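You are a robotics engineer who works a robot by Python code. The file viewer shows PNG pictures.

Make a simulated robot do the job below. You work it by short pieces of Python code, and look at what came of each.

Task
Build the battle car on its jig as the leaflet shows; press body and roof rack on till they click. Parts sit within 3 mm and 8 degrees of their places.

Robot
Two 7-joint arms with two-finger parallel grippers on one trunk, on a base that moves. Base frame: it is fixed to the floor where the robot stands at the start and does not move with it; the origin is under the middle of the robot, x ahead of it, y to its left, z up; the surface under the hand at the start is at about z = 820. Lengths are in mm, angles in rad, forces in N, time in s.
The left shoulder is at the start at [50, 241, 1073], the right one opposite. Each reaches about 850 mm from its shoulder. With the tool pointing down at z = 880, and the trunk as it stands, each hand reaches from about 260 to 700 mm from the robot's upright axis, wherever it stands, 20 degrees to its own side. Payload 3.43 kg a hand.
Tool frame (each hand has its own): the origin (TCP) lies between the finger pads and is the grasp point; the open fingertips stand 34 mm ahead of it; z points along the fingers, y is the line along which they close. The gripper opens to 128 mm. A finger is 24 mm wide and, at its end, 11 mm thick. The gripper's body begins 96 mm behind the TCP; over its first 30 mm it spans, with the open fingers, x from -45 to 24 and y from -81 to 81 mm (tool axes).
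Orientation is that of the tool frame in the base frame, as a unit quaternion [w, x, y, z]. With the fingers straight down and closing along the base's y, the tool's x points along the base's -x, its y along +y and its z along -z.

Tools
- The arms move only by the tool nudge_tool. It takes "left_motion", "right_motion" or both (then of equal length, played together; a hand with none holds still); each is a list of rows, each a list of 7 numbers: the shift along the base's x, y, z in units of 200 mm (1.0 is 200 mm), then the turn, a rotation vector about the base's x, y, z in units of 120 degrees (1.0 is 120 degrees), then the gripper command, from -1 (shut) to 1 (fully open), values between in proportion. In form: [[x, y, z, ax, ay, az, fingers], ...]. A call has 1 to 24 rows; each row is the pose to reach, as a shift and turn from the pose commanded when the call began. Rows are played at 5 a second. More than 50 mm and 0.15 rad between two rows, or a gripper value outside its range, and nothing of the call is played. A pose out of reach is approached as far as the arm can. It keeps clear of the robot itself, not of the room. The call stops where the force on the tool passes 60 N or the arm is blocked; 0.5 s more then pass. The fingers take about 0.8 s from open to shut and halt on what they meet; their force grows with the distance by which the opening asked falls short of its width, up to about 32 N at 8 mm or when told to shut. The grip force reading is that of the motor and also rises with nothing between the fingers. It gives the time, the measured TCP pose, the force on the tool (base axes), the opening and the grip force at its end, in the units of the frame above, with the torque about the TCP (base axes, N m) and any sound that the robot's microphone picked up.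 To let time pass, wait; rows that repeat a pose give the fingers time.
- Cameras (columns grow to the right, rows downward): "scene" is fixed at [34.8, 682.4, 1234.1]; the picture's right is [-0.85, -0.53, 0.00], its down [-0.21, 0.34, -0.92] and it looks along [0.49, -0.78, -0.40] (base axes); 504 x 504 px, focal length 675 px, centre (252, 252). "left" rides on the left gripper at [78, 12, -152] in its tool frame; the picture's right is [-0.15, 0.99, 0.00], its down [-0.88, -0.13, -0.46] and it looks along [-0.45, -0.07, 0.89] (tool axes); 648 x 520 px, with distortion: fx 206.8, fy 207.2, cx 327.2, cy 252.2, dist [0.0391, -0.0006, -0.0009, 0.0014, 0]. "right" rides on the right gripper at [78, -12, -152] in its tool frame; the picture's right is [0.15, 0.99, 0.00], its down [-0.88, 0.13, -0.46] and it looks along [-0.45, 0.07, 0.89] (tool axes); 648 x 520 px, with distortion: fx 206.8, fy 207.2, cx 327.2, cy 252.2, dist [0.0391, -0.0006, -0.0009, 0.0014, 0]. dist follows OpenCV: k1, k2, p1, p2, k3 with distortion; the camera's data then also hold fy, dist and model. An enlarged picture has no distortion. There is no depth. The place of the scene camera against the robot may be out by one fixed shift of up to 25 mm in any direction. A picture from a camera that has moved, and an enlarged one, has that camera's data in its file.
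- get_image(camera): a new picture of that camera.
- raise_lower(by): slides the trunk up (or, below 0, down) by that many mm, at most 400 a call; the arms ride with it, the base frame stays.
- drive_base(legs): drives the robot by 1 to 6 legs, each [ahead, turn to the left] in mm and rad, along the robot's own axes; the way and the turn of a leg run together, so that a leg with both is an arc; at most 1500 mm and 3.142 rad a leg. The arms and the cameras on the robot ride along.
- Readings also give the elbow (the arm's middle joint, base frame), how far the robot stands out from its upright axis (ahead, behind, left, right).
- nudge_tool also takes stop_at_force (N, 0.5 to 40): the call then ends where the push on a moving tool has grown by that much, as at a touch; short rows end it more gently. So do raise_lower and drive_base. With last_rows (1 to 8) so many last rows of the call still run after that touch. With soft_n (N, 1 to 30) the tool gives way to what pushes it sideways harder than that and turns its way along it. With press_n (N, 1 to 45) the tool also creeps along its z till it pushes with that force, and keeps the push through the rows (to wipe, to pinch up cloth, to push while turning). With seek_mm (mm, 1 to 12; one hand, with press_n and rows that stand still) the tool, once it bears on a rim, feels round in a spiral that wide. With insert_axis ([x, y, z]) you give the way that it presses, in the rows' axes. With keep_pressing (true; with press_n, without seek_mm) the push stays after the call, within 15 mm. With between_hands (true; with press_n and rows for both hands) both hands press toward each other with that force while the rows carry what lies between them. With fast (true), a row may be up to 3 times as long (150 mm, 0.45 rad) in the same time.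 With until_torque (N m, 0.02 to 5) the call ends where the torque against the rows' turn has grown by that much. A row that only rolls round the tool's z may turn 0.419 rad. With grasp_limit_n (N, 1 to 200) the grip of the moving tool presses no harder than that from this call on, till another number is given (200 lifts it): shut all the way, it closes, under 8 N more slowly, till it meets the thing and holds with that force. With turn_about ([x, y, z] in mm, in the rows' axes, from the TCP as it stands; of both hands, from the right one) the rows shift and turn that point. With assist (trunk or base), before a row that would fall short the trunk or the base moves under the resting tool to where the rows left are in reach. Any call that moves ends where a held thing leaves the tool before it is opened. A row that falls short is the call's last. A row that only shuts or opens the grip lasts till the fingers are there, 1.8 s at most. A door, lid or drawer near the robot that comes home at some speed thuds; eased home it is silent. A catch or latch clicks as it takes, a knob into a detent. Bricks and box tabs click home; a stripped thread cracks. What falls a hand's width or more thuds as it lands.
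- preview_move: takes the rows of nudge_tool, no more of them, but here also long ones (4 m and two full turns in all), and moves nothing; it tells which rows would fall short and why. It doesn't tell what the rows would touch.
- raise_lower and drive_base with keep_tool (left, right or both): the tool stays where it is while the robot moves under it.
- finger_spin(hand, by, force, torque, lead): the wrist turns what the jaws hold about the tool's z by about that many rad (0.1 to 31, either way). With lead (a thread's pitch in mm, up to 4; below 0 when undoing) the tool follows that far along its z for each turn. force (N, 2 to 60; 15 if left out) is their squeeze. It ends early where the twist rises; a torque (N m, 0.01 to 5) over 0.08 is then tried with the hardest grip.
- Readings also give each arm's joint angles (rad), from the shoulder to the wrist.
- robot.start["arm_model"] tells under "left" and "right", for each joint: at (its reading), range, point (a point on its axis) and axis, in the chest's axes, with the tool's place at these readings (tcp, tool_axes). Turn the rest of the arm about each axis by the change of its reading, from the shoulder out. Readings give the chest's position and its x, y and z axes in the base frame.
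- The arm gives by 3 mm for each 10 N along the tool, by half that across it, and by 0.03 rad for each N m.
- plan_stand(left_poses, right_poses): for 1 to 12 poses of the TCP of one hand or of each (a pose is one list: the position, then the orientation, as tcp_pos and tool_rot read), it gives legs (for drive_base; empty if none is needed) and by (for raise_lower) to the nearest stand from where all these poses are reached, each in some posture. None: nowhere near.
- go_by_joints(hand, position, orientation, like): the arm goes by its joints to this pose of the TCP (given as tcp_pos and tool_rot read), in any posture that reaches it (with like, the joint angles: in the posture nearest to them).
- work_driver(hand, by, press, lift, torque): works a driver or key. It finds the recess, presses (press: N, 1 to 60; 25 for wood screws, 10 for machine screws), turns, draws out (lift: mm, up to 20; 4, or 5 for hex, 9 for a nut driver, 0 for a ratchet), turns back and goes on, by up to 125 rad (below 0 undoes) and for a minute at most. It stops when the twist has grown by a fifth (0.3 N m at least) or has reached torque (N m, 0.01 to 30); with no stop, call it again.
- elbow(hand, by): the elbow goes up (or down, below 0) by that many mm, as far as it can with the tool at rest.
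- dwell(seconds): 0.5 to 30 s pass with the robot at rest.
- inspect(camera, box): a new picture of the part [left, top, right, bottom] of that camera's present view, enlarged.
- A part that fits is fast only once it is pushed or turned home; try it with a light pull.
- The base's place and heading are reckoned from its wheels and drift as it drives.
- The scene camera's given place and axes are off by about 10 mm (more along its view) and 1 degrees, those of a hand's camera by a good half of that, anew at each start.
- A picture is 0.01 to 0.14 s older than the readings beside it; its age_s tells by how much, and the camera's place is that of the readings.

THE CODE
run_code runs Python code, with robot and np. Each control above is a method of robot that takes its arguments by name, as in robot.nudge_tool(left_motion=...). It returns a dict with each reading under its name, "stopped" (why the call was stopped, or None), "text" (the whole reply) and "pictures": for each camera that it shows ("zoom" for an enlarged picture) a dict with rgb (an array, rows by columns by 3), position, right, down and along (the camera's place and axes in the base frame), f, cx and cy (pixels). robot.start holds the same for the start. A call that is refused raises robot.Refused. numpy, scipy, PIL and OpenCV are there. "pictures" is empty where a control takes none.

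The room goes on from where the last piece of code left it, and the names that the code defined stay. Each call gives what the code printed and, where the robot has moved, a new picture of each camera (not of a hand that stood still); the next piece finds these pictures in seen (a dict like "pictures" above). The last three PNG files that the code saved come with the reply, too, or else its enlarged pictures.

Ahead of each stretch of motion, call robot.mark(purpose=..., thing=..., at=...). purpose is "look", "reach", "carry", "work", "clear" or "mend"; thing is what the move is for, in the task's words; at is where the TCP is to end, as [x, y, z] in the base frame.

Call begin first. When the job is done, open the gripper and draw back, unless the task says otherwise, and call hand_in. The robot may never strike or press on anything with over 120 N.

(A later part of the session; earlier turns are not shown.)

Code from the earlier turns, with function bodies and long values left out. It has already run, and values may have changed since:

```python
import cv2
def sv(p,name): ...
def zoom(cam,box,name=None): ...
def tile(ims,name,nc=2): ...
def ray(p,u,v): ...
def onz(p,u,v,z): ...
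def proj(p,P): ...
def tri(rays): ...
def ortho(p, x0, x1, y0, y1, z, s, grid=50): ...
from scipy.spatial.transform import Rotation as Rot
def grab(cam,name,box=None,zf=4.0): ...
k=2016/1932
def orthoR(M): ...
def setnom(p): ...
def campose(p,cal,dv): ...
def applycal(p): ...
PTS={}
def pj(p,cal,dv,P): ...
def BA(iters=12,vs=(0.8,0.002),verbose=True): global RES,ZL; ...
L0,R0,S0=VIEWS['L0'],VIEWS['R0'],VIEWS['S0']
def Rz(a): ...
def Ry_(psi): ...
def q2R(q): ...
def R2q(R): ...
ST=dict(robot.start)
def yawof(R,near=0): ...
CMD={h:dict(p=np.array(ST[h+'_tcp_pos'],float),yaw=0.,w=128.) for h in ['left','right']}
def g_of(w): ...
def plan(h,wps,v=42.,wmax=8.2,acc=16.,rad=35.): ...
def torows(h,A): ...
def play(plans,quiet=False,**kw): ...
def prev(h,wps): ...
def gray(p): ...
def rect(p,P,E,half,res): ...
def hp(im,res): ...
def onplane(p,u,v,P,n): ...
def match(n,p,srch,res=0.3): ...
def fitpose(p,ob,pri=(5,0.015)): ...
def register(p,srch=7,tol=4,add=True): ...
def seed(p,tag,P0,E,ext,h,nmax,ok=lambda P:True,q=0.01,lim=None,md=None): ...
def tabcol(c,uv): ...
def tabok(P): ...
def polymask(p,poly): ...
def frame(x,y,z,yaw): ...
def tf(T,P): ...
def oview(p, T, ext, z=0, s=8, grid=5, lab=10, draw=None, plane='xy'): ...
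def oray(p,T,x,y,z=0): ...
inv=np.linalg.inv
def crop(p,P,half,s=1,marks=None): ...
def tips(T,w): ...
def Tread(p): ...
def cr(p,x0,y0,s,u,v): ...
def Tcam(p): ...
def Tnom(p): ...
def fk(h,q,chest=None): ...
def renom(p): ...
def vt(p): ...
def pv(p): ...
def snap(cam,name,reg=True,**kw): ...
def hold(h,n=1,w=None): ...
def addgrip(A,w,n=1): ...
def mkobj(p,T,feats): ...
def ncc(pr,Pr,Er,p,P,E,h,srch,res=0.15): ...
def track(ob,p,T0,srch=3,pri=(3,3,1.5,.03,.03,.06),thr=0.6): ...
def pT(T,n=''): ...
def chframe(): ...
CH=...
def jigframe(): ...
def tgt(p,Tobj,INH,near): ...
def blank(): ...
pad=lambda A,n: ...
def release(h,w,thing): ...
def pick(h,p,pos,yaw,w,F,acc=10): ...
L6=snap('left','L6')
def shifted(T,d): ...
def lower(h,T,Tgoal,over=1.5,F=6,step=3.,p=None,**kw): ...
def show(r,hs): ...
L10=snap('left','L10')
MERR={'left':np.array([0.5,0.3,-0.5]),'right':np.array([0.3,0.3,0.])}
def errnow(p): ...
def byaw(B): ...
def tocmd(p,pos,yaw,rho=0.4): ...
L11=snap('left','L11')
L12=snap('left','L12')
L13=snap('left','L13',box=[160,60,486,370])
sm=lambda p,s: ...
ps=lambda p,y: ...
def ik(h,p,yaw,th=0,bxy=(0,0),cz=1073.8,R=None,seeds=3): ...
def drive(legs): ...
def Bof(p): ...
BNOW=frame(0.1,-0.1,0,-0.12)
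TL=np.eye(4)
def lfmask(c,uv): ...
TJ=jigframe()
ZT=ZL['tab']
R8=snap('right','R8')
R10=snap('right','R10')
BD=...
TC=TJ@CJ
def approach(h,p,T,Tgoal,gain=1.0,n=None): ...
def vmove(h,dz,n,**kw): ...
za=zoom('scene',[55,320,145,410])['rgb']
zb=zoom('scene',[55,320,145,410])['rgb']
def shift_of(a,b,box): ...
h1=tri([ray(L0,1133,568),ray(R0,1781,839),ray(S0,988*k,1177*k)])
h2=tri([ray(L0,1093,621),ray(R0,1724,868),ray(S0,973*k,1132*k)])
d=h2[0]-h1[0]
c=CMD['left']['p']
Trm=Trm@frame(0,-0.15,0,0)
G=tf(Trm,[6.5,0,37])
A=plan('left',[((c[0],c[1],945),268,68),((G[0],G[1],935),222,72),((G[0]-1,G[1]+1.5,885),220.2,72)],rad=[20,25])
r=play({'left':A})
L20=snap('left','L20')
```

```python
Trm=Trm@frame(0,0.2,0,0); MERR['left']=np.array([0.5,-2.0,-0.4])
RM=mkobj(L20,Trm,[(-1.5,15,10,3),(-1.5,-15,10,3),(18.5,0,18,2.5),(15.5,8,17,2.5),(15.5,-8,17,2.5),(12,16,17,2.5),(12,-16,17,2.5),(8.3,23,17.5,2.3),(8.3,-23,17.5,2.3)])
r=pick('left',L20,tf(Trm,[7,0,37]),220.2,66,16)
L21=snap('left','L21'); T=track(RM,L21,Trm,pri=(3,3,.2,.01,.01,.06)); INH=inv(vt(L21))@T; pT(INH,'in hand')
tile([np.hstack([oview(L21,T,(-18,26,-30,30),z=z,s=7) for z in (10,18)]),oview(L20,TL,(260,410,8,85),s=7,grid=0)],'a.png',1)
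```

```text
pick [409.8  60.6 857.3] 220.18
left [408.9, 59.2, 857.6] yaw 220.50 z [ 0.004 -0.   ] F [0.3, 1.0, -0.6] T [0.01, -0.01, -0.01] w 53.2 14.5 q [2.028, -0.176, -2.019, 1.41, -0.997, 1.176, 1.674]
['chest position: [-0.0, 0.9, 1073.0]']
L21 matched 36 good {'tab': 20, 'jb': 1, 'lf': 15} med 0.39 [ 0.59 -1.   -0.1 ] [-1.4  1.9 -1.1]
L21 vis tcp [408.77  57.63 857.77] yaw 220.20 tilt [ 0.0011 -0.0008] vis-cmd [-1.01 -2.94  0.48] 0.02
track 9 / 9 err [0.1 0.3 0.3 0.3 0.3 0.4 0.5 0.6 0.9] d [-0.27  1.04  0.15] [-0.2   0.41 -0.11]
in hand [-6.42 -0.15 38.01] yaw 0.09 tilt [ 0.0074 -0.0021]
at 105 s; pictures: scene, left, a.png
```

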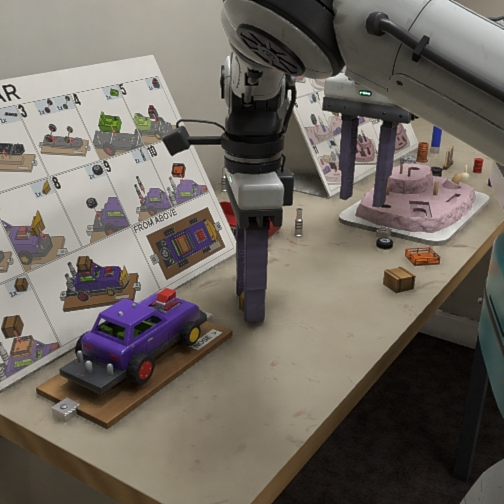

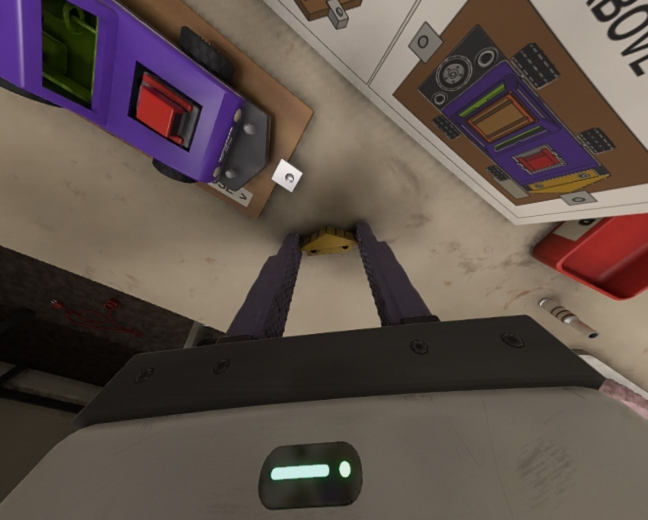

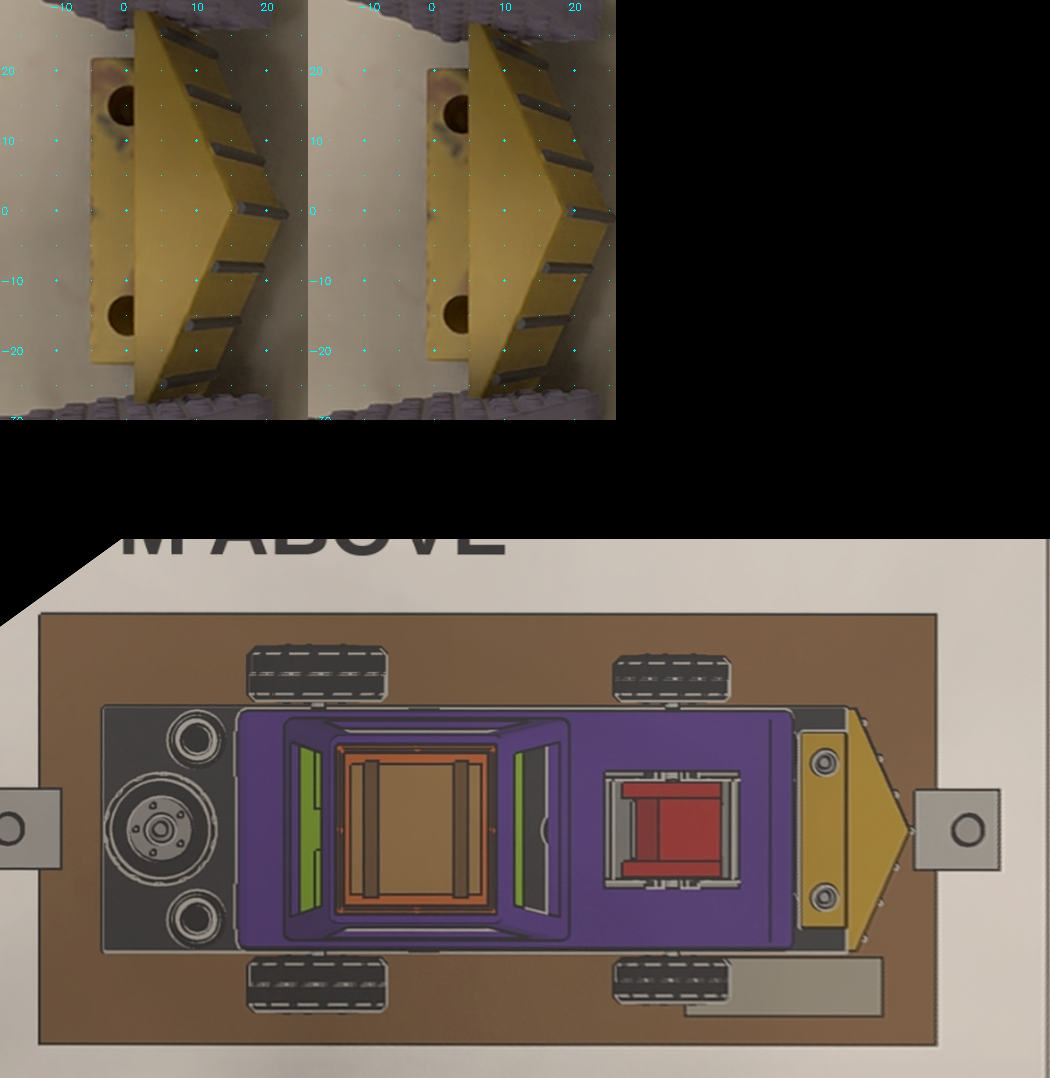

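```python
INH=inv(vt(L21))@frame(*T[:2,3],ZT,byaw(T)); RM=mkobj(L21,vt(L21)@INH,[(*f[0],f[1]) for f in RM['feats']])
GO=TC@frame(73.2,-0.05,0,0); P,y=tgt(L21,GO,INH,88); print(P,y)
c=CMD['left']['p']; Pc=tf(inv(BNOW),P)-[0.5,0.3,-0.4]
A=plan('left',[((c[0]+1,c[1]+3,893),208,0),((Pc[0],Pc[1]-3,916),y+5,0),(Pc+[0,-1.5,13.5],y,0)],rad=[20,8],wmax=8.5); print(len(A),robot.preview_move(left_motion=torows('left',A))['text'])
robot.mark(purpose='carry',thing='ram',at=P.round(1).tolist())
r=play({'left':A})
L22=snap('left','L22')
Tc_=track(CH,L22,TC,pri=(1,1,.2,.002,.002,.01)); pT(inv(TJ)@Tc_,'chassis in jig'); T=track(RM,L22,vt(L22)@INH,pri=(2,2,.3,.01,.03,.03)); pT(inv(TC)@T,'ram in car')
tile([oview(L22,TC,(50,100,-35,35),z=0,s=7),oview(L22,T,(-18,26,-30,30),z=10,s=7),zoom('scene',[140,280,224,364])['rgb']],'a.png',3)
```

```text
[441.2332844  139.08465227 887.65744956] 88.57552233451861
18 every row is in reach
left [442.4, 138.3, 901.2] yaw 88.70 z [-0.004  0.001] F [-0.3, 0.0, 0.1] T [0.0, -0.01, -0.02] w 53.2 15.0 q [1.857, 0.044, -1.749, 1.333, -1.248, 1.487, -0.74]
['chest position: [0.6, 0.2, 1072.0]']
L22 matched 39 good {'tab': 8, 'jb': 1, 'lf': 30} med 0.15 [-0.15 -0.08 -0.15] [-1.   0.5 -0.7]
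L22 vis tcp [441.98 137.61 900.94] yaw 88.51 tilt [-0.0058  0.0006] vis-cmd [ 1.64 -0.7  -0.61] -0.06
track 3 / 20 err [0.2 0.8 2.9] d [ 1.49  0.97 -0.06] [-0.02  0.01  0.92]
chassis in jig [1.64 1.03 8.64] yaw 1.27 tilt [0.0001 0.0004]
track 9 / 9 err [0.1 0.1 0.2 0.2 0.3 0.3 0.8 0.8 1. ] d [ 0.16 -0.03  0.24] [ 0.06  0.02 -0.13]
ram in car [74.8   0.49 13.53] yaw -0.19 tilt [0.0011 0.0034]
at 109 s; pictures: scene, left, a.png
```

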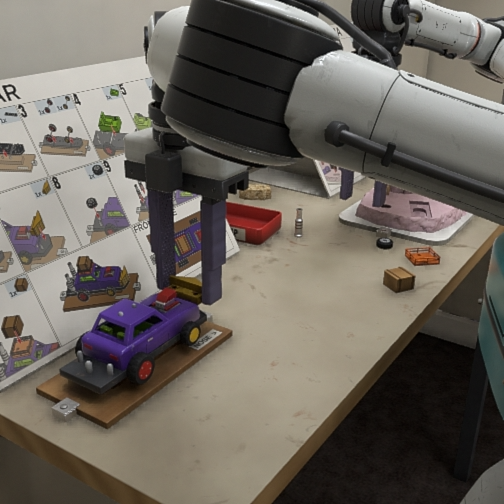

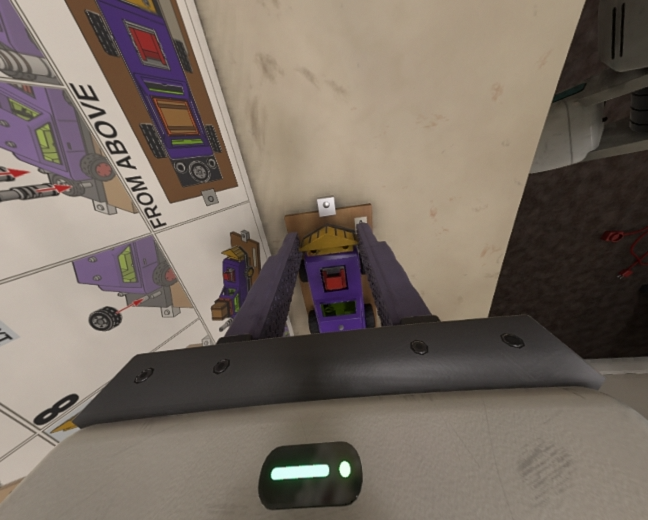

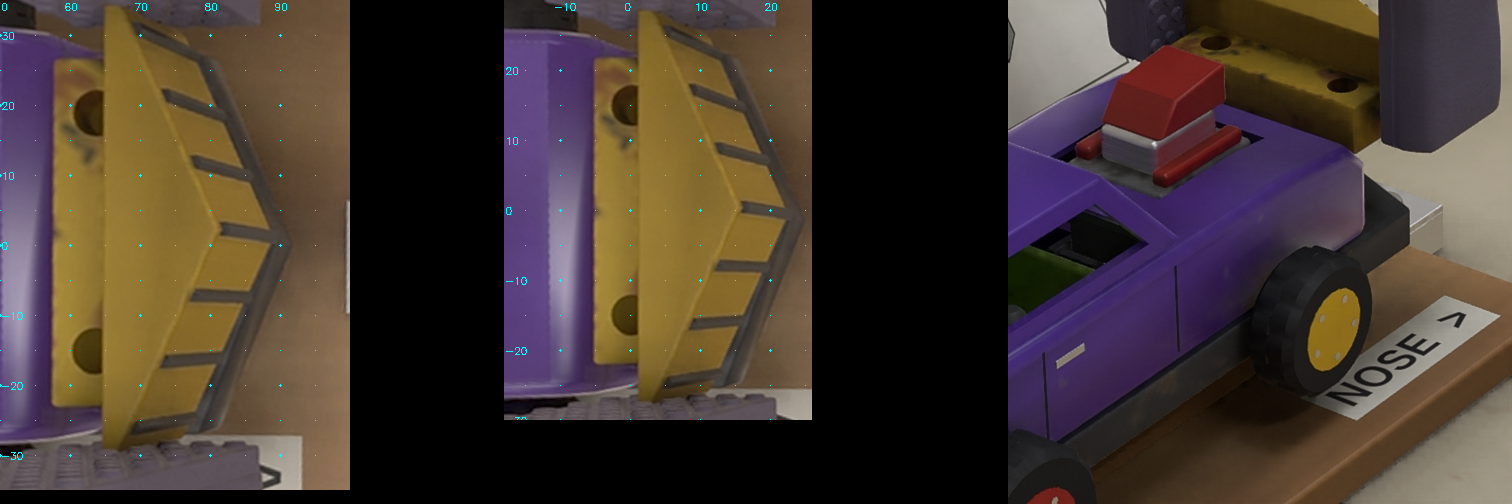

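```python
tile([oview(p,TC,(62,92,-30,30),z=z,s=8) for z in (10,0) for p in (L20,L21)],'a.png',4)
Tb_=track(BD,L22,TC@frame(-17.8,0,0,0),pri=(2,2,.2,.002,.002,.02),thr=0.5); pT(inv(TC)@Tb_,'body in car')
Tb_=track(BD,L20,TC@frame(-17.8,0,0,0),pri=(2,2,.2,.002,.002,.02),thr=0.5); pT(inv(TC)@Tb_,'body in car')
```

```text
track 4 / 11 err [0.2 0.3 0.4 0.9] d [-1.21  0.04  0.03] [ 0.02 -0.02  0.3 ]
body in car [-19.01   0.04   0.03] yaw 0.30 tilt [-0.0004 -0.0003]
track 5 / 11 err [0.4 0.8 1.2 1.8 1.9] d [-1.   -0.4   0.58] [-0.01  0.01  0.45]
body in car [-18.8   -0.4    0.58] yaw 0.45 tilt [0.0002 0.0001]
at 109 s; pictures: a.png
```

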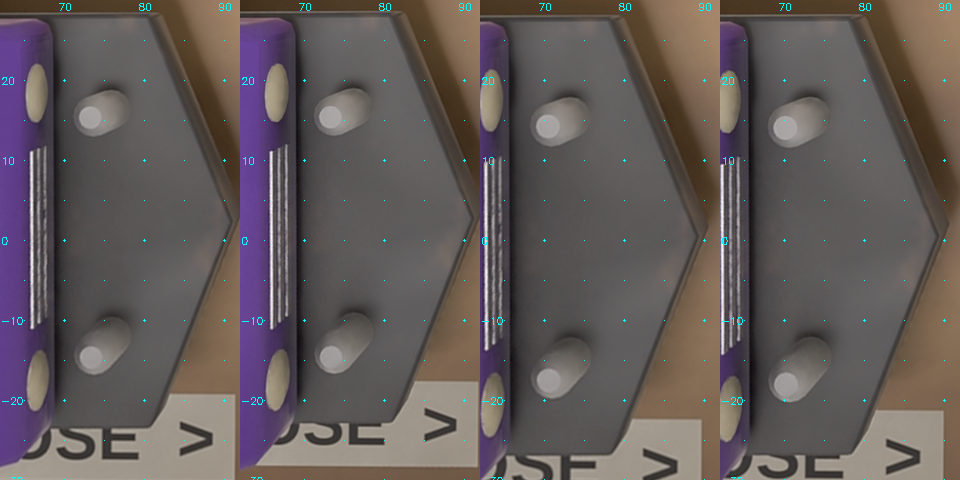

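```python
GO=TC@frame(73.25,0.42,0,0.25)
r=lower('left',T,shifted(GO,[0.2,-0.2,0]),F=5,over=1.5,step=2.0,p=L22)
L23=snap('left','L23'); T=track(RM,L23,vt(L23)@INH,pri=(2,2,1,.02,.05,.03)); pT(inv(TC)@T,'ram in car')
tile([oview(L23,TC,(50,100,-35,35),z=10,s=7),zoom('scene',[140,280,224,364])['rgb']],'a.png',2)
```

```text
lower [  0.22   1.36 -13.53] dyaw 0.44
left [441.8, 139.0, 894.8] yaw 89.51 z [-0.008  0.009] F [0.0, 0.6, -1.0] T [0.02, 0.01, 0.04] w 53.2 14.7 q [1.85, 0.04, -1.758, 1.332, -1.257, 1.482, -0.726]
['chest position: [0.6, 0.3, 1072.0]', "stopped in row 5 (left hand): the force on the tool changed by as much as was asked; the commanded pose now lies on the row's line, as far along as the tool got"]
aim [440.6 139.7 886.5  89.    0. ]
L23 matched 38 good {'tab': 8, 'lf': 30} med 0.17 [-0.19 -0.02  0.39] [-1.2  0.1 -1.2]
L23 vis tcp [442.5  138.19 895.24] yaw 89.27 tilt [-0.0068  0.0059] vis-cmd [ 1.94 -1.47  0.44] 0.25
track 9 / 9 err [0.1 0.2 0.3 0.3 0.3 0.4 0.4 0.5 0.9] d [ 0.34 -0.08  0.6 ] [ 0.02  0.02 -0.12]
ram in car [74.19  0.83  8.22] yaw 0.57 tilt [0.0064 0.0054]
at 111 s; pictures: scene, left, a.png
```

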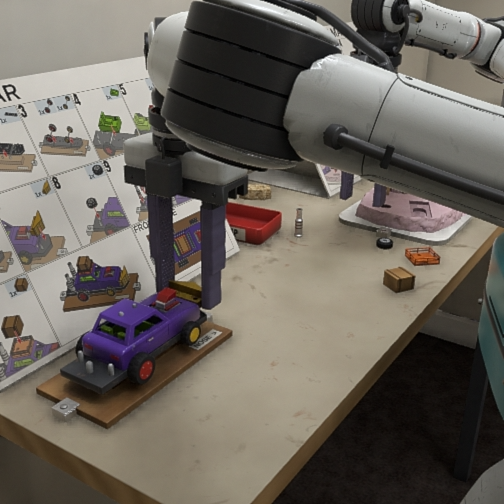

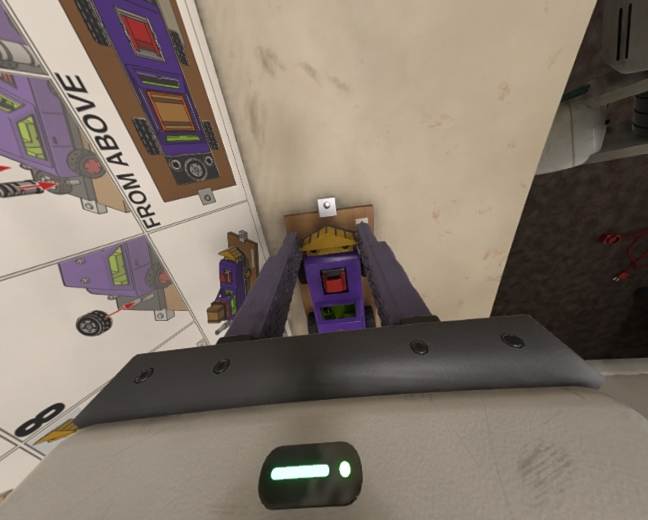

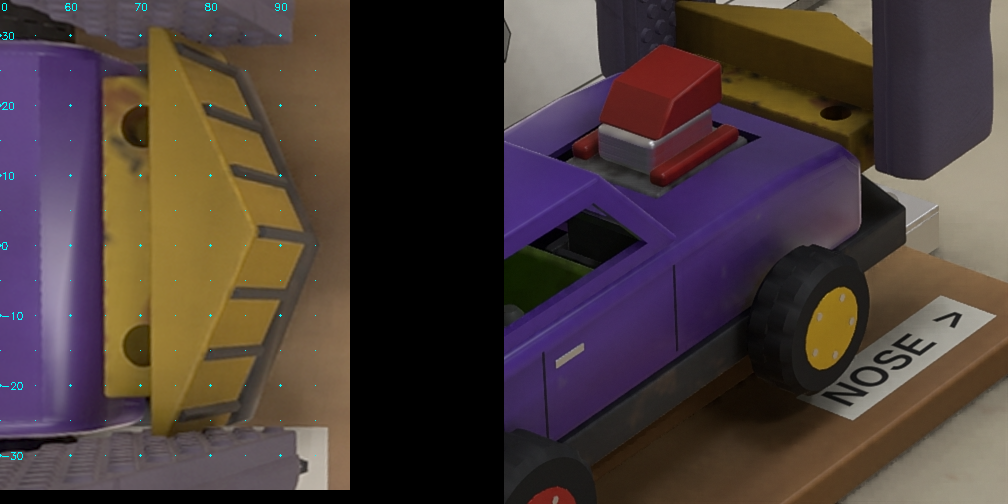

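```python
r=lower('left',T,GO,F=7,over=1.5,step=1.2,p=L23)
L24=snap('left','L24'); T=track(RM,L24,vt(L24)@INH,pri=(2,2,1.5,.02,.05,.03)); pT(inv(TC)@T,'ram in car')
tile([oview(L24,TC,(50,100,-35,35),z=10,s=7),zoom('scene',[140,280,224,364])['rgb']],'a.png',2)
```

```text
lower [-0.42  0.95 -8.22] dyaw -0.32
left [440.9, 139.9, 886.6] yaw 88.95 z [-0.001 -0.001] F [-1.2, -0.5, 3.8] T [0.06, 0.02, 0.03] w 53.2 14.6 q [1.836, 0.051, -1.763, 1.347, -1.269, 1.463, -0.728]
['chest position: [0.2, 0.0, 1072.1]']
aim [440.1 140.6 885.1  88.7   0. ]
L24 matched 36 good {'tab': 8, 'lf': 28} med 0.17 [-0.21 -0.66  0.88] [-0.2  1.6 -0.6]
L24 vis tcp [441.5  138.45 887.7 ] yaw 88.77 tilt [-0.0021 -0.0004] vis-cmd [ 1.36 -2.16  2.62] 0.07
track 8 / 9 err [0.2 0.4 0.5 0.7 0.7 0.8 1.  1.1] d [0.39 0.17 1.2 ] [ 0.71  0.57 -0.29]
ram in car [74.23  0.31  1.24] yaw -0.09 tilt [ 0.0098 -0.0116]
at 113 s; pictures: scene, left, a.png
```

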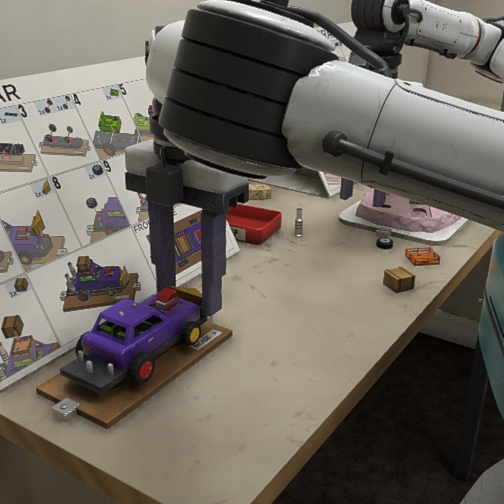

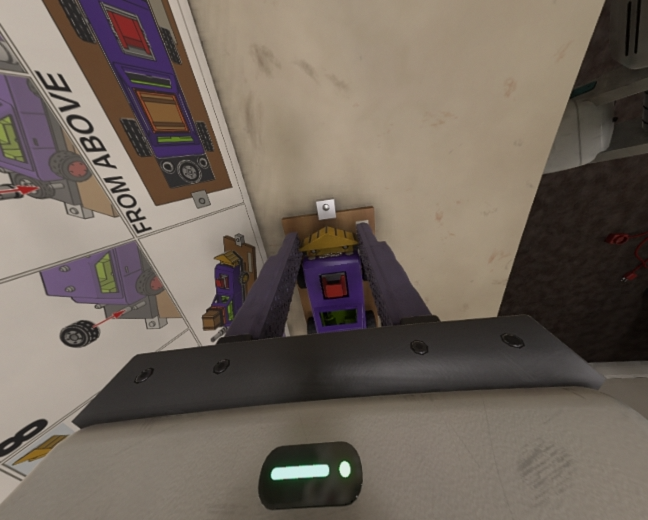

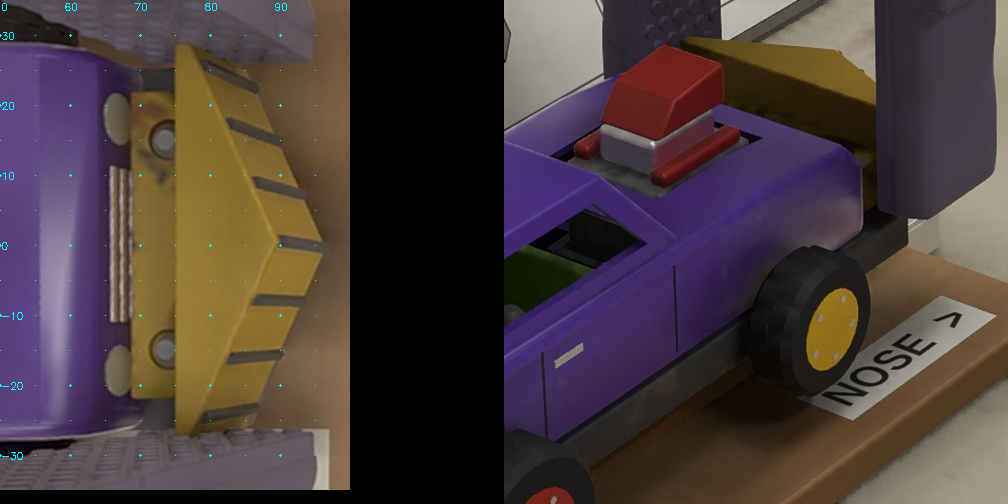

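```python
P_=[('spare R','right',(343,-204,856),-91.7,[22.6]),('spare pl R','right',(445,301,886),-91.7,[22.6]),('st place','right',(465,285,925),-91.7,[22.6]),('st2','right',(680,-289,880),-91,[22.6]),('st1','right',(470,-177,880),-91,[22.6]),('rack R','right',(280,-197,856),-135,[10,12,14,16]),('crate R','right',(278,-98,862),-120,[10,12,14,16]),('roof R','right',(444,237,926),-91.7,[10,12,14,16])]
for n,h,p,y,ths in P_:
    s=''
    for th in ths:
        q,e=ik(h,p,y,th,cz=1222,seeds=1); s+=' | %d: e%.0f j1 %.2f j2 %.2f j3 %.2f j4 %.2f'%(th,e,q[0],q[1],q[2],q[3])
    print('%-11s'%n,s)
print(ST['trunk travel left (down, up)'],PTS['spare'],PTS['st1'],PTS['st2'])
Tsp=frame(*PTS['spare'][:2],ZT,-91.5); Ts1=frame(*PTS['st1'][:2],ZT,0); 
cr_=np.mean([PTS['rack_'+a] for a in 'abcd'],0); d=PTS['rack_d']-PTS['rack_a']+PTS['rack_c']-PTS['rack_b']; Trk=frame(*cr_[:2],ZT,np.degrees(np.arctan2(d[1],d[0]))); pT(Trk)
def side(p,P,ext,s=8):
    d=np.array(P)-p['position']; return oview(p,frame(*P,np.degrees(np.arctan2(d[1],d[0]))-90),ext,s=s,plane='xz')
tile([oview(L6,Tsp,(-22,22,-22,22),z=10,s=9),side(S0,Tsp[:3,3],(-22,22,-12,32),9),side(S0,Ts1[:3,3],(-22,22,-5,50),8),oview(L6,Trk,(-24,24,-24,24),z=3,s=9),oview(L6,Trk,(-24,24,-24,24),z=11.5,s=9),oview(R10,Trk,(-24,24,-24,24),z=3,s=9)],'a.png',3)
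```

```text
spare R      | 22: e0 j1 1.29 j2 1.52 j3 -1.90 j4 2.46
spare pl R   | 22: e0 j1 1.37 j2 -0.35 j3 -1.60 j4 0.55
st place     | 22: e0 j1 1.46 j2 -0.26 j3 -1.62 j4 0.66
st2          | 22: e0 j1 1.52 j2 1.00 j3 -1.90 j4 0.97
st1          | 22: e0 j1 1.54 j2 1.29 j3 -1.90 j4 2.06
rack R       | 10: e0 j1 1.28 j2 1.19 j3 -1.90 j4 2.50 | 12: e2 j1 1.39 j2 1.22 j3 -2.04 j4 2.51 | 14: e7 j1 1.63 j2 1.21 j3 -2.32 j4 2.51 | 16: e13 j1 1.61 j2 1.26 j3 -2.32 j4 2.51
crate R      | 10: e0 j1 1.40 j2 0.73 j3 -1.95 j4 2.40 | 12: e0 j1 1.36 j2 0.78 j3 -1.92 j4 2.42 | 14: e0 j1 1.34 j2 0.82 j3 -1.92 j4 2.45 | 16: e0 j1 1.33 j2 0.86 j3 -1.91 j4 2.47
roof R       | 10: e0 j1 1.44 j2 -0.40 j3 -1.58 j4 0.70 | 12: e0 j1 1.45 j2 -0.34 j3 -1.60 j4 0.78 | 14: e0 j1 1.45 j2 -0.27 j3 -1.60 j4 0.85 | 16: e0 j1 1.47 j2 -0.21 j3 -1.63 j4 0.92
[-244.0, 157.0] [ 341.42345946 -213.98111219  830.16315606] [ 468.05860673 -179.06257241  863.59233429] [ 678.60114315 -290.82739305  863.59299186]
 [ 278.86 -198.24  819.61] yaw -47.64 tilt [ 0. -0.]
at 113 s; pictures: a.png
```

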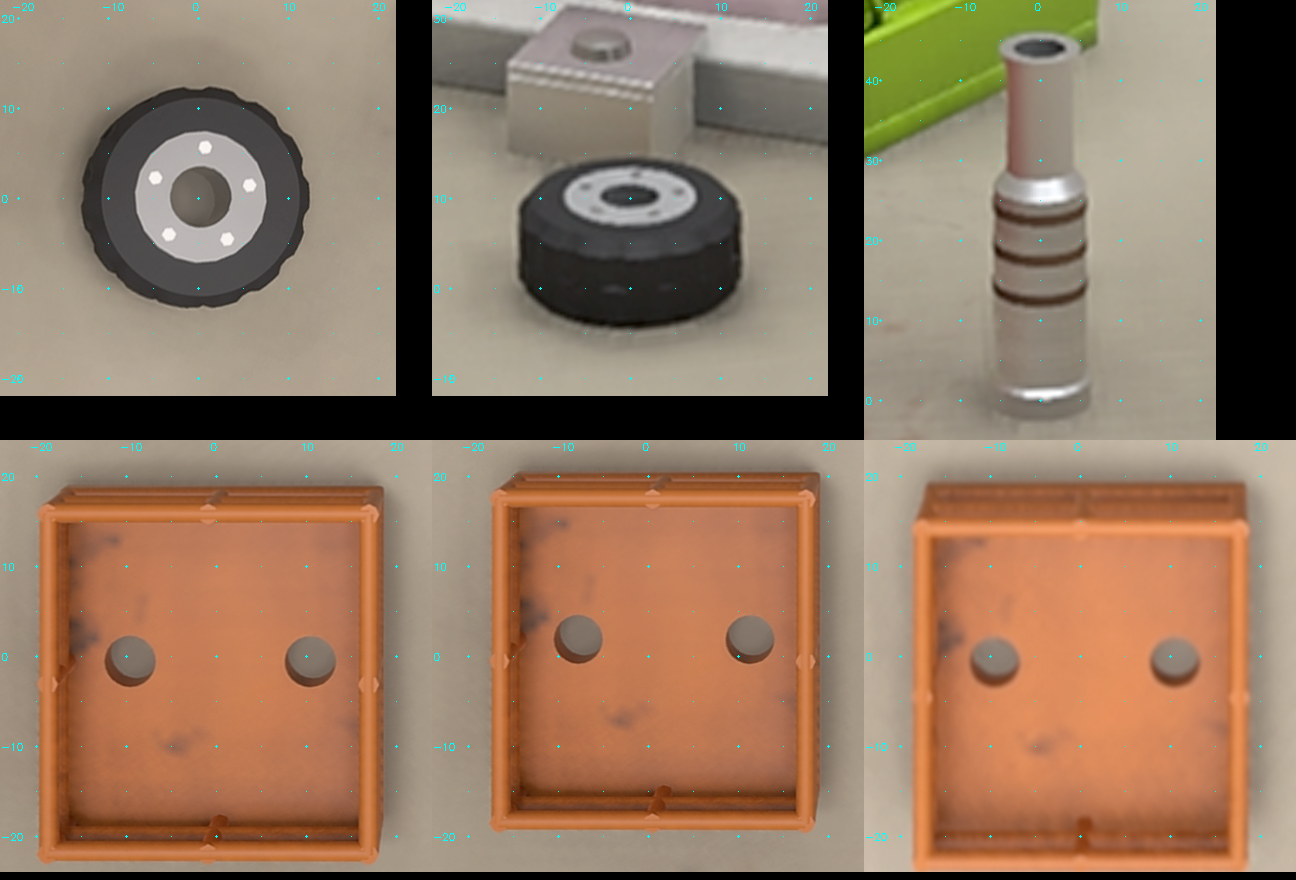

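```python
LEAN={'left':0.,'right':0.}
def RL(y,l): return Ry_(y)@Rot.from_euler('y',l,degrees=True).as_matrix()
_torows=torows
def torows(h,A):
    if A.shape[1]==5: return _torows(h,A)
    c=CMD[h]; R0_=RL(c['yaw'],LEAN[h])
    return [[*((a[:3]-c['p'])/200).tolist(),*(Rot.from_matrix(RL(a[3],a[5])@R0_.T).as_rotvec(degrees=True)/120).tolist(),g_of(a[4])] for a in A]
def withlean(h,A,l,i0=0,i1=None):
    n=len(A); i1=i1 or n; t=np.clip((np.arange(1,n+1)-i0)/(i1-i0),0,1); return np.c_[A,LEAN[h]+(l-LEAN[h])*t]
r=release('left',66,'ram'); assert r['left_gripper_width']>60
Tsp=frame(*tf(Tsp,[0.25,0.15,0]),-35-180)   # x toward the camera side
c=CMD['left']['p']; G=tf(Tsp,[2.3,0,37])
AL=plan('left',[((c[0],c[1]-3,948),88,66),((181,359,945),90,60)],rad=[25])
AR=withlean('right',plan('right',[((G[0]+1,G[1]+1.5,882),-35,38)],v=8,wmax=5.5,acc=4),12,0,8)
n=max(len(AL),len(AR)); print(len(AL),len(AR),robot.preview_move(left_motion=torows('left',pad(AL,n+1)),right_motion=torows('right',np.vstack([pad(AR,n),AR[-1]-[0,0,26,0,0,0]])))['text']); blank()
```

```text
left [440.9, 138.6, 886.0] yaw 88.95 z [-0.001 -0.001] F [0.3, -0.3, -0.5] T [-0.01, 0.0, 0.01] w 66.2 0.0 q [1.834, 0.051, -1.765, 1.351, -1.271, 1.459, -0.726]
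['chest position: [0.6, 0.1, 1072.0]']
12 12 every row is in reach
at 114 s; pictures: scene, left, z.png
```

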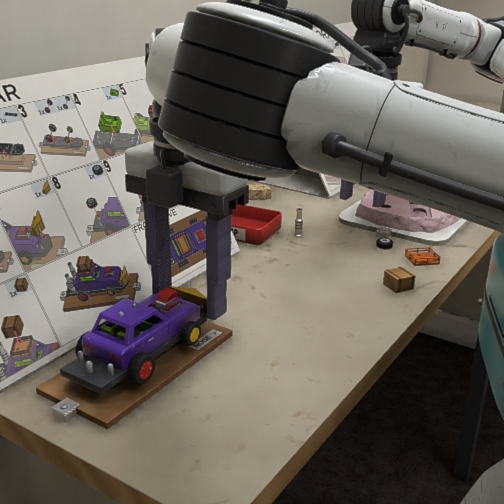

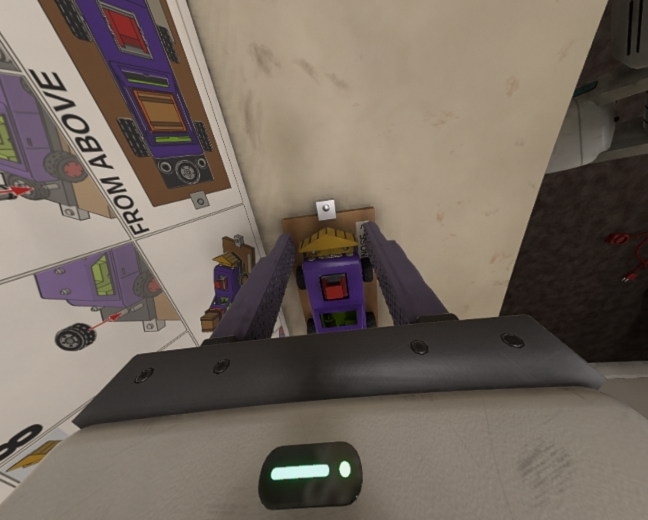

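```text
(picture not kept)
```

```python
robot.mark(purpose='reach',thing='spare wheel',at=G.round(1).tolist())
r=play({'left':AL,'right':AR}); LEAN['right']=12.
R11=snap('right','R11'); S3=snap('scene','S3',box=[30,270,240,430])
print(tf(inv(Tsp),tips(vt(R11),r['right_gripper_width'])).round(1))
Tc_=track(CH,S3,TC,pri=(1,1,.05,.001,.001,.02),thr=0.5); pT(inv(TJ)@Tc_,'chassis in jig')
tile([oview(R11,Tsp,(-30,40,-35,35),z=10,s=7),S3['rgb']],'a.png',2)
```

```text
left [179.9, 355.5, 944.3] yaw 89.84 z [-0.006 -0.003] F [-0.3, -0.3, -1.0] T [0.0, 0.03, -0.01] w 60.3 0.0 q [2.065, 1.196, -1.676, 2.332, -1.189, 1.703, -0.815]
right [338.4, -212.5, 882.9] yaw -34.72 z [-0.158  0.12 ] F [-0.4, 0.0, -0.1] T [0.01, -0.02, 0.02] w 38.0 0.0 q [1.609, 1.731, -1.422, 2.452, -1.232, 1.653, -1.391]
['chest position: [-0.1, -1.0, 1073.4]']
R11 matched 33 good {'tab': 21, 'lf': 12} med 0.17 [0.92 0.28 0.63] [-0.9  1.4 -0.9]
R11 vis tcp [ 339.15 -212.68  882.98] yaw -34.82 tilt [-0.1601  0.1206] vis-cmd [-1.53 -1.26  0.98] 0.18
[[ -2.1  18.8  27.5]
 [ -2.  -19.2  27.8]
 [ 21.4  18.9  32.3]
 [ 21.5 -19.1  32.6]]
track 5 / 20 err [0.2 0.2 0.3 1.  1.2] d [ 0.59 -0.23  0.01] [-0.   -0.05 -0.06]
chassis in jig [ 0.74 -0.18  8.71] yaw 0.29 tilt [-0.0009  0.    ]
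at 117 s; pictures: scene, right, left, a.png
```

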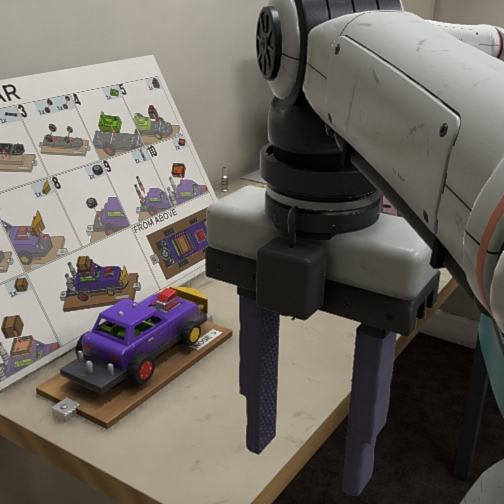

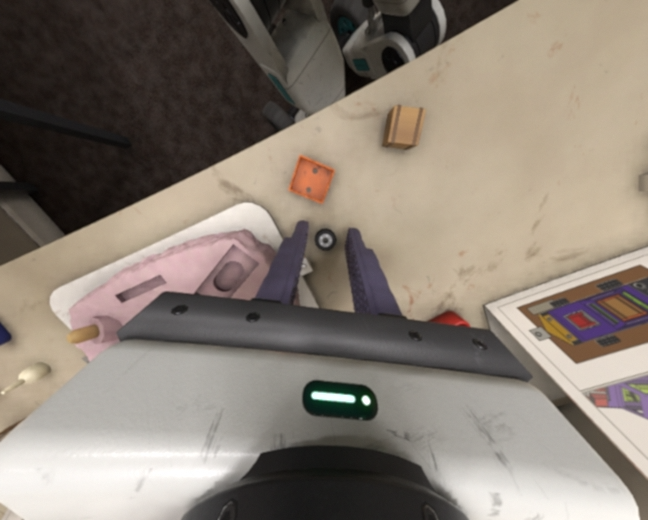

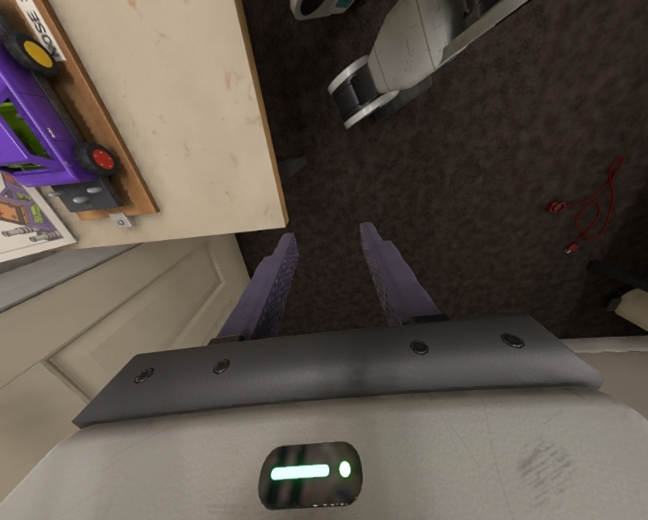

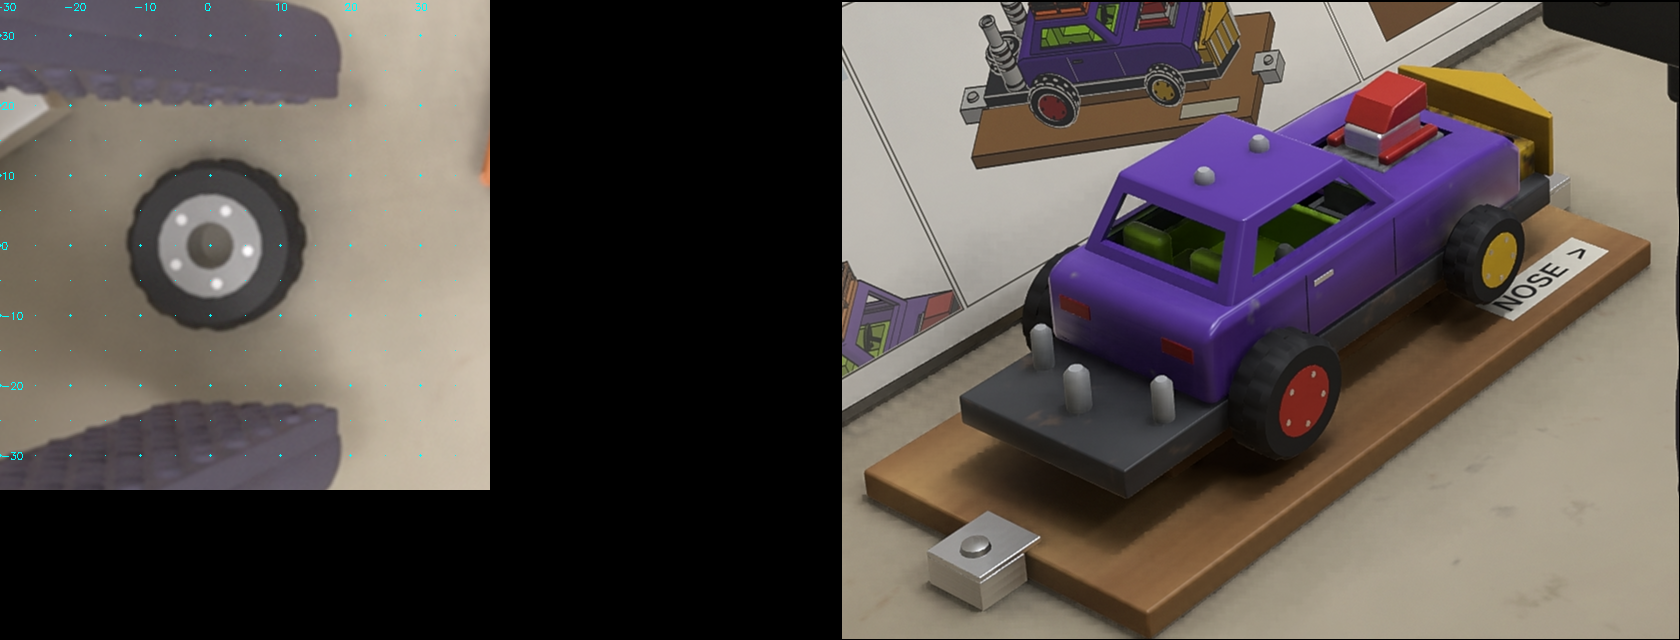

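```python
SP=mkobj(R11,Tsp,[(0,0,10,8.5),(5.4,-0.7,10.3,2),(2.2,4.9,10.3,2),(-4.1,3.7,10.3,2),(-4.9,-2.7,10.3,2),(1,-5.4,10.3,2)])
d=Tsp[:3,:3]@np.array([-0.8,0.15,1.6-27.6]); c=CMD['right']
r=play({'right':plan('right',[(c['p']+d,c['yaw'],34)],acc=8)})
R12=snap('right','R12'); print(tf(inv(Tsp),tips(vt(R12),r['right_gripper_width'])).round(1))
tile([oview(R12,Tsp,(-30,40,-35,35),z=z,s=7) for z in (10,2)],'a.png',2)
```

```text
right [341.3, -211.5, 859.4] yaw -34.76 z [-0.161  0.119] F [-1.2, -0.2, -0.3] T [0.0, 0.02, -0.03] w 35.1 0.0 q [1.552, 1.735, -1.478, 2.457, -1.314, 1.576, -1.41]
['chest position: [-0.1, -0.9, 1073.4]']
R12 matched 27 good {'tab': 19, 'lf': 8} med 0.14 [ 0.34  0.34 -0.7 ] [0.3 0.7 0.1]
R12 vis tcp [ 340.66 -211.68  858.5 ] yaw -34.89 tilt [-0.1604  0.1201] vis-cmd [-0.59  0.31  2.5 ] 0.11
[[ -2.8  15.7   3.1]
 [ -2.7 -19.4   3.3]
 [ 20.8  15.8   7.9]
 [ 20.8 -19.3   8.1]]
at 118 s; pictures: scene, right, a.png
```

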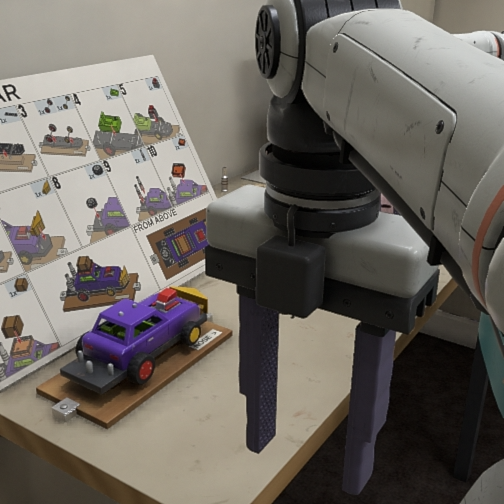

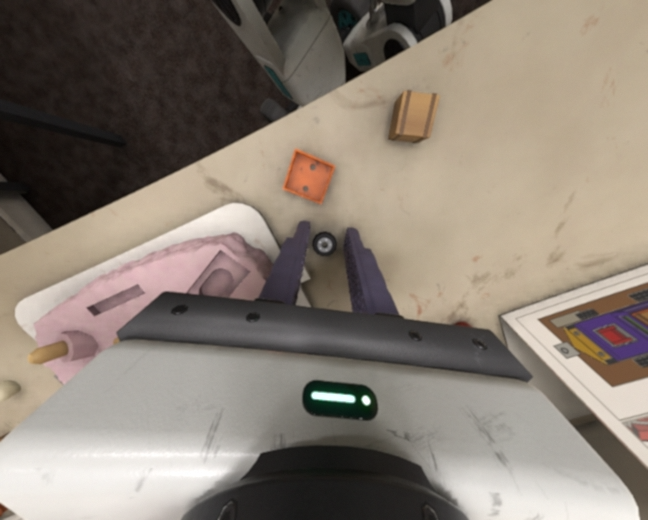

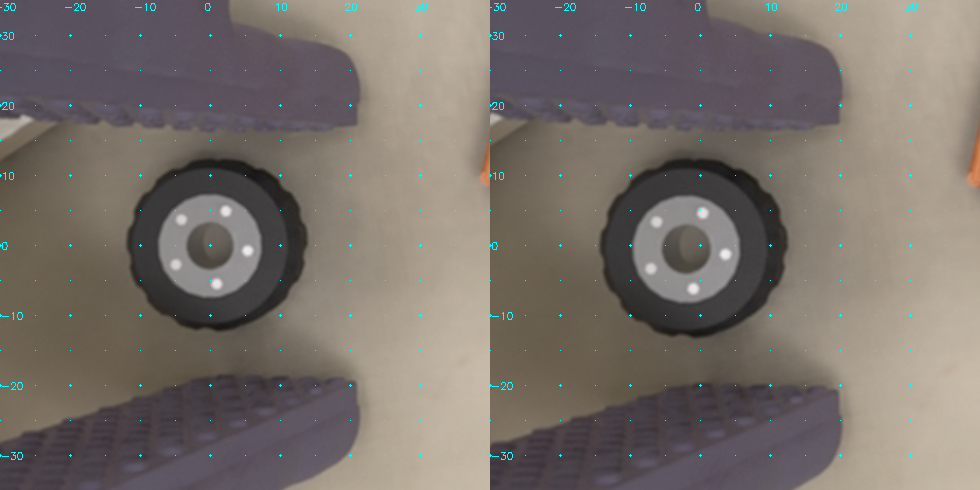

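```python
c=CMD['right']; d=Tsp[:3,:3]@np.array([0,1.4,-1.5])
r=play({'right':addgrip(np.array([[*(c['p']+d),c['yaw'],34]]),0)},grasp_limit_n=14)
R13=snap('right','R13'); T=track(SP,R13,Tsp,pri=(3,3,.1,.003,.003,.3)); print(tf(inv(frame(*T[:3,3],-215)),tips(vt(R13),r['right_gripper_width'])).round(1))
tile([oview(R13,T,(-30,40,-35,35),z=10,s=7)],'a.png',1)
```

```text
right [339.0, -212.8, 857.2] yaw -34.72 z [-0.161  0.119] F [1.0, -1.1, 0.7] T [-0.01, 0.0, 0.0] w 24.1 12.6 q [1.614, 1.745, -1.539, 2.461, -1.319, 1.585, -1.415]
['chest position: [0.6, 0.4, 1072.8]']
R13 matched 25 good {'tab': 18, 'lf': 7} med 0.14 [0.71 0.48 0.19] [-0.6  1.  -1.1]
R13 vis tcp [ 339.41 -213.62  856.99] yaw -34.88 tilt [-0.1602  0.1203] vis-cmd [-1.04 -0.48  2.49] 0.12
track 6 / 6 err [0.1 0.1 0.1 0.1 0.1 0.1] d [-0.04  1.06 -0.  ] [-0. -0.  0.]
[[ -2.8  11.5   1.6]
 [ -2.8 -12.6   1.8]
 [ 20.7  11.5   6.4]
 [ 20.7 -12.6   6.6]]
at 119 s; pictures: scene, right, a.png
```

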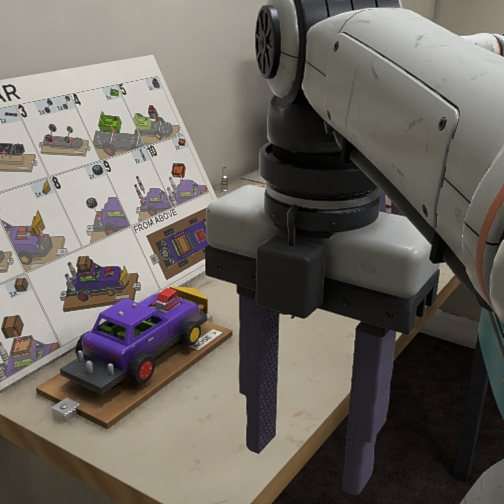

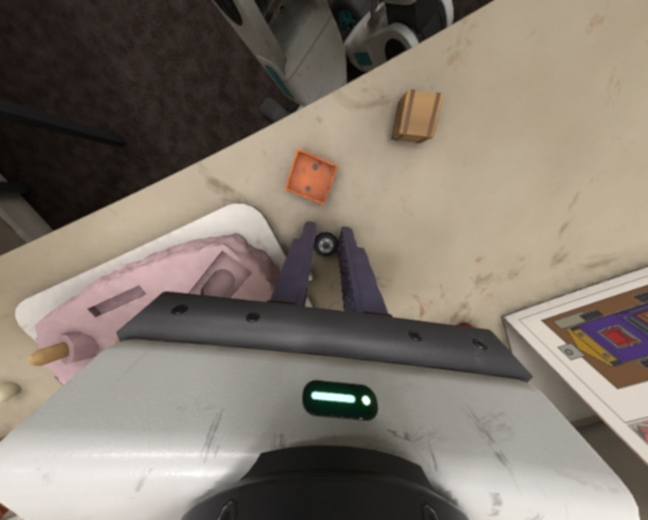

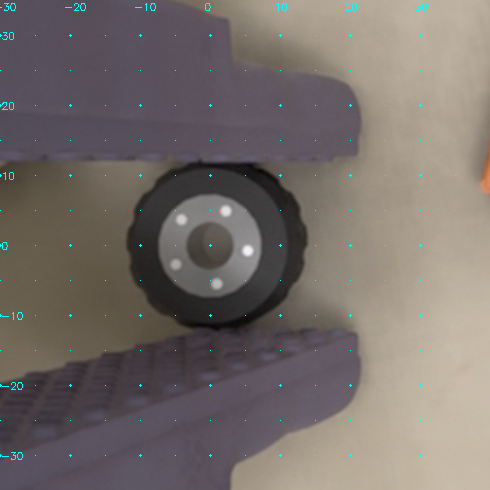

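```python
INH=inv(vt(R13))@T; SP=mkobj(R13,T,[(*f[0],f[1]) for f in SP['feats']])
CJ=frame(0.5,-0.1,8.7,0.3); TC=TJ@CJ; GO=TC@frame(-74.2,0,0,180); Tg=GO@inv(INH); P=Tg[:3,3]; y=yawof(Tg[:3,:3],-90); print(P,y)
c=CMD['right']['p']; Pc=P-[0.7,-0.5,1.2]+[0,1.5,0]
A=plan('right',[((c[0]+3,c[1]+3,915),-36,0),((435,150,950),-85,0),((Pc[0],Pc[1],950),y-0.2,0),(Pc+[0,0,14.5],y-0.2,0)],rad=[25,50,18],v=46); print(len(A),robot.preview_move(right_motion=torows('right',np.vstack([A,A[-1]-[0,0,16,0,0]])))['text'])
robot.mark(purpose='carry',thing='spare wheel',at=P.round(1).tolist())
r=play({'right':A})
R14=snap('right','R14'); T=track(SP,R14,vt(R14)@INH,pri=(3,3,.2,.01,.05,.3)); pT(inv(TC)@T,'spare in car'); print(tf(inv(TC),tips(vt(R14),24.1)).round(1))
Tc_=track(CH,R14,TC,pri=(1,1,.1,.002,.002,.01)); pT(inv(TJ)@Tc_,'chassis in jig')
S4=snap('scene','S4',box=[50,320,134,404],zf=6)
tile([oview(R14,TC,(-100,-40,-35,35),z=11,s=7),crop(S4,tf(TC,[-74.2,0,11]),(240,230),1,np.vstack([tf(TC,[[-74.2,0,11.2],[-66.3,20,11.1],[-66.3,-20,11.1]]),tf(T,[[0,0,10]])]))],'a.png',2)
```

```text
[445.76909605 294.64992223 886.87979735] -91.4408190574592
17 every row is in reach
right [441.7, 296.1, 901.9] yaw -91.30 z [0.012 0.204] F [0.5, 0.4, 0.2] T [-0.02, 0.03, 0.02] w 24.1 12.4 q [1.709, -0.061, -1.578, 1.068, -1.447, 1.419, -0.019]
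['chest position: [0.6, 0.5, 1072.8]']
R14 matched 14 good {'tab': 4, 'lf': 10} med 0.16 [ 0.4  -0.65 -0.27] [-0.8 -0.1 -0.6]
R14 vis tcp [443.25 294.77 901.78] yaw -91.51 tilt [0.0132 0.2018] vis-cmd [-1.82 -1.88  1.6 ] 0.13
track 6 / 6 err [0.  0.1 0.1 0.1 0.1 0.1] d [-0.01  0.01 -0.  ] [-0.   -0.35 -0.13]
spare in car [-74.32  -2.5   14.9 ] yaw 179.80 tilt [ 0.008  -0.0008]
[[-71.5 -14.   16.5]
 [-71.5  10.1  16.7]
 [-95.  -14.   21.3]
 [-95.   10.1  21.5]]
track 3 / 20 err [0.2 1.6 1.9] d [-2.51  0.08 -0.02] [0.01 0.04 1.33]
chassis in jig [-2.01 -0.03  8.68] yaw 1.63 tilt [ 0.0007 -0.0001]
at 123 s; pictures: scene, right, a.png
```

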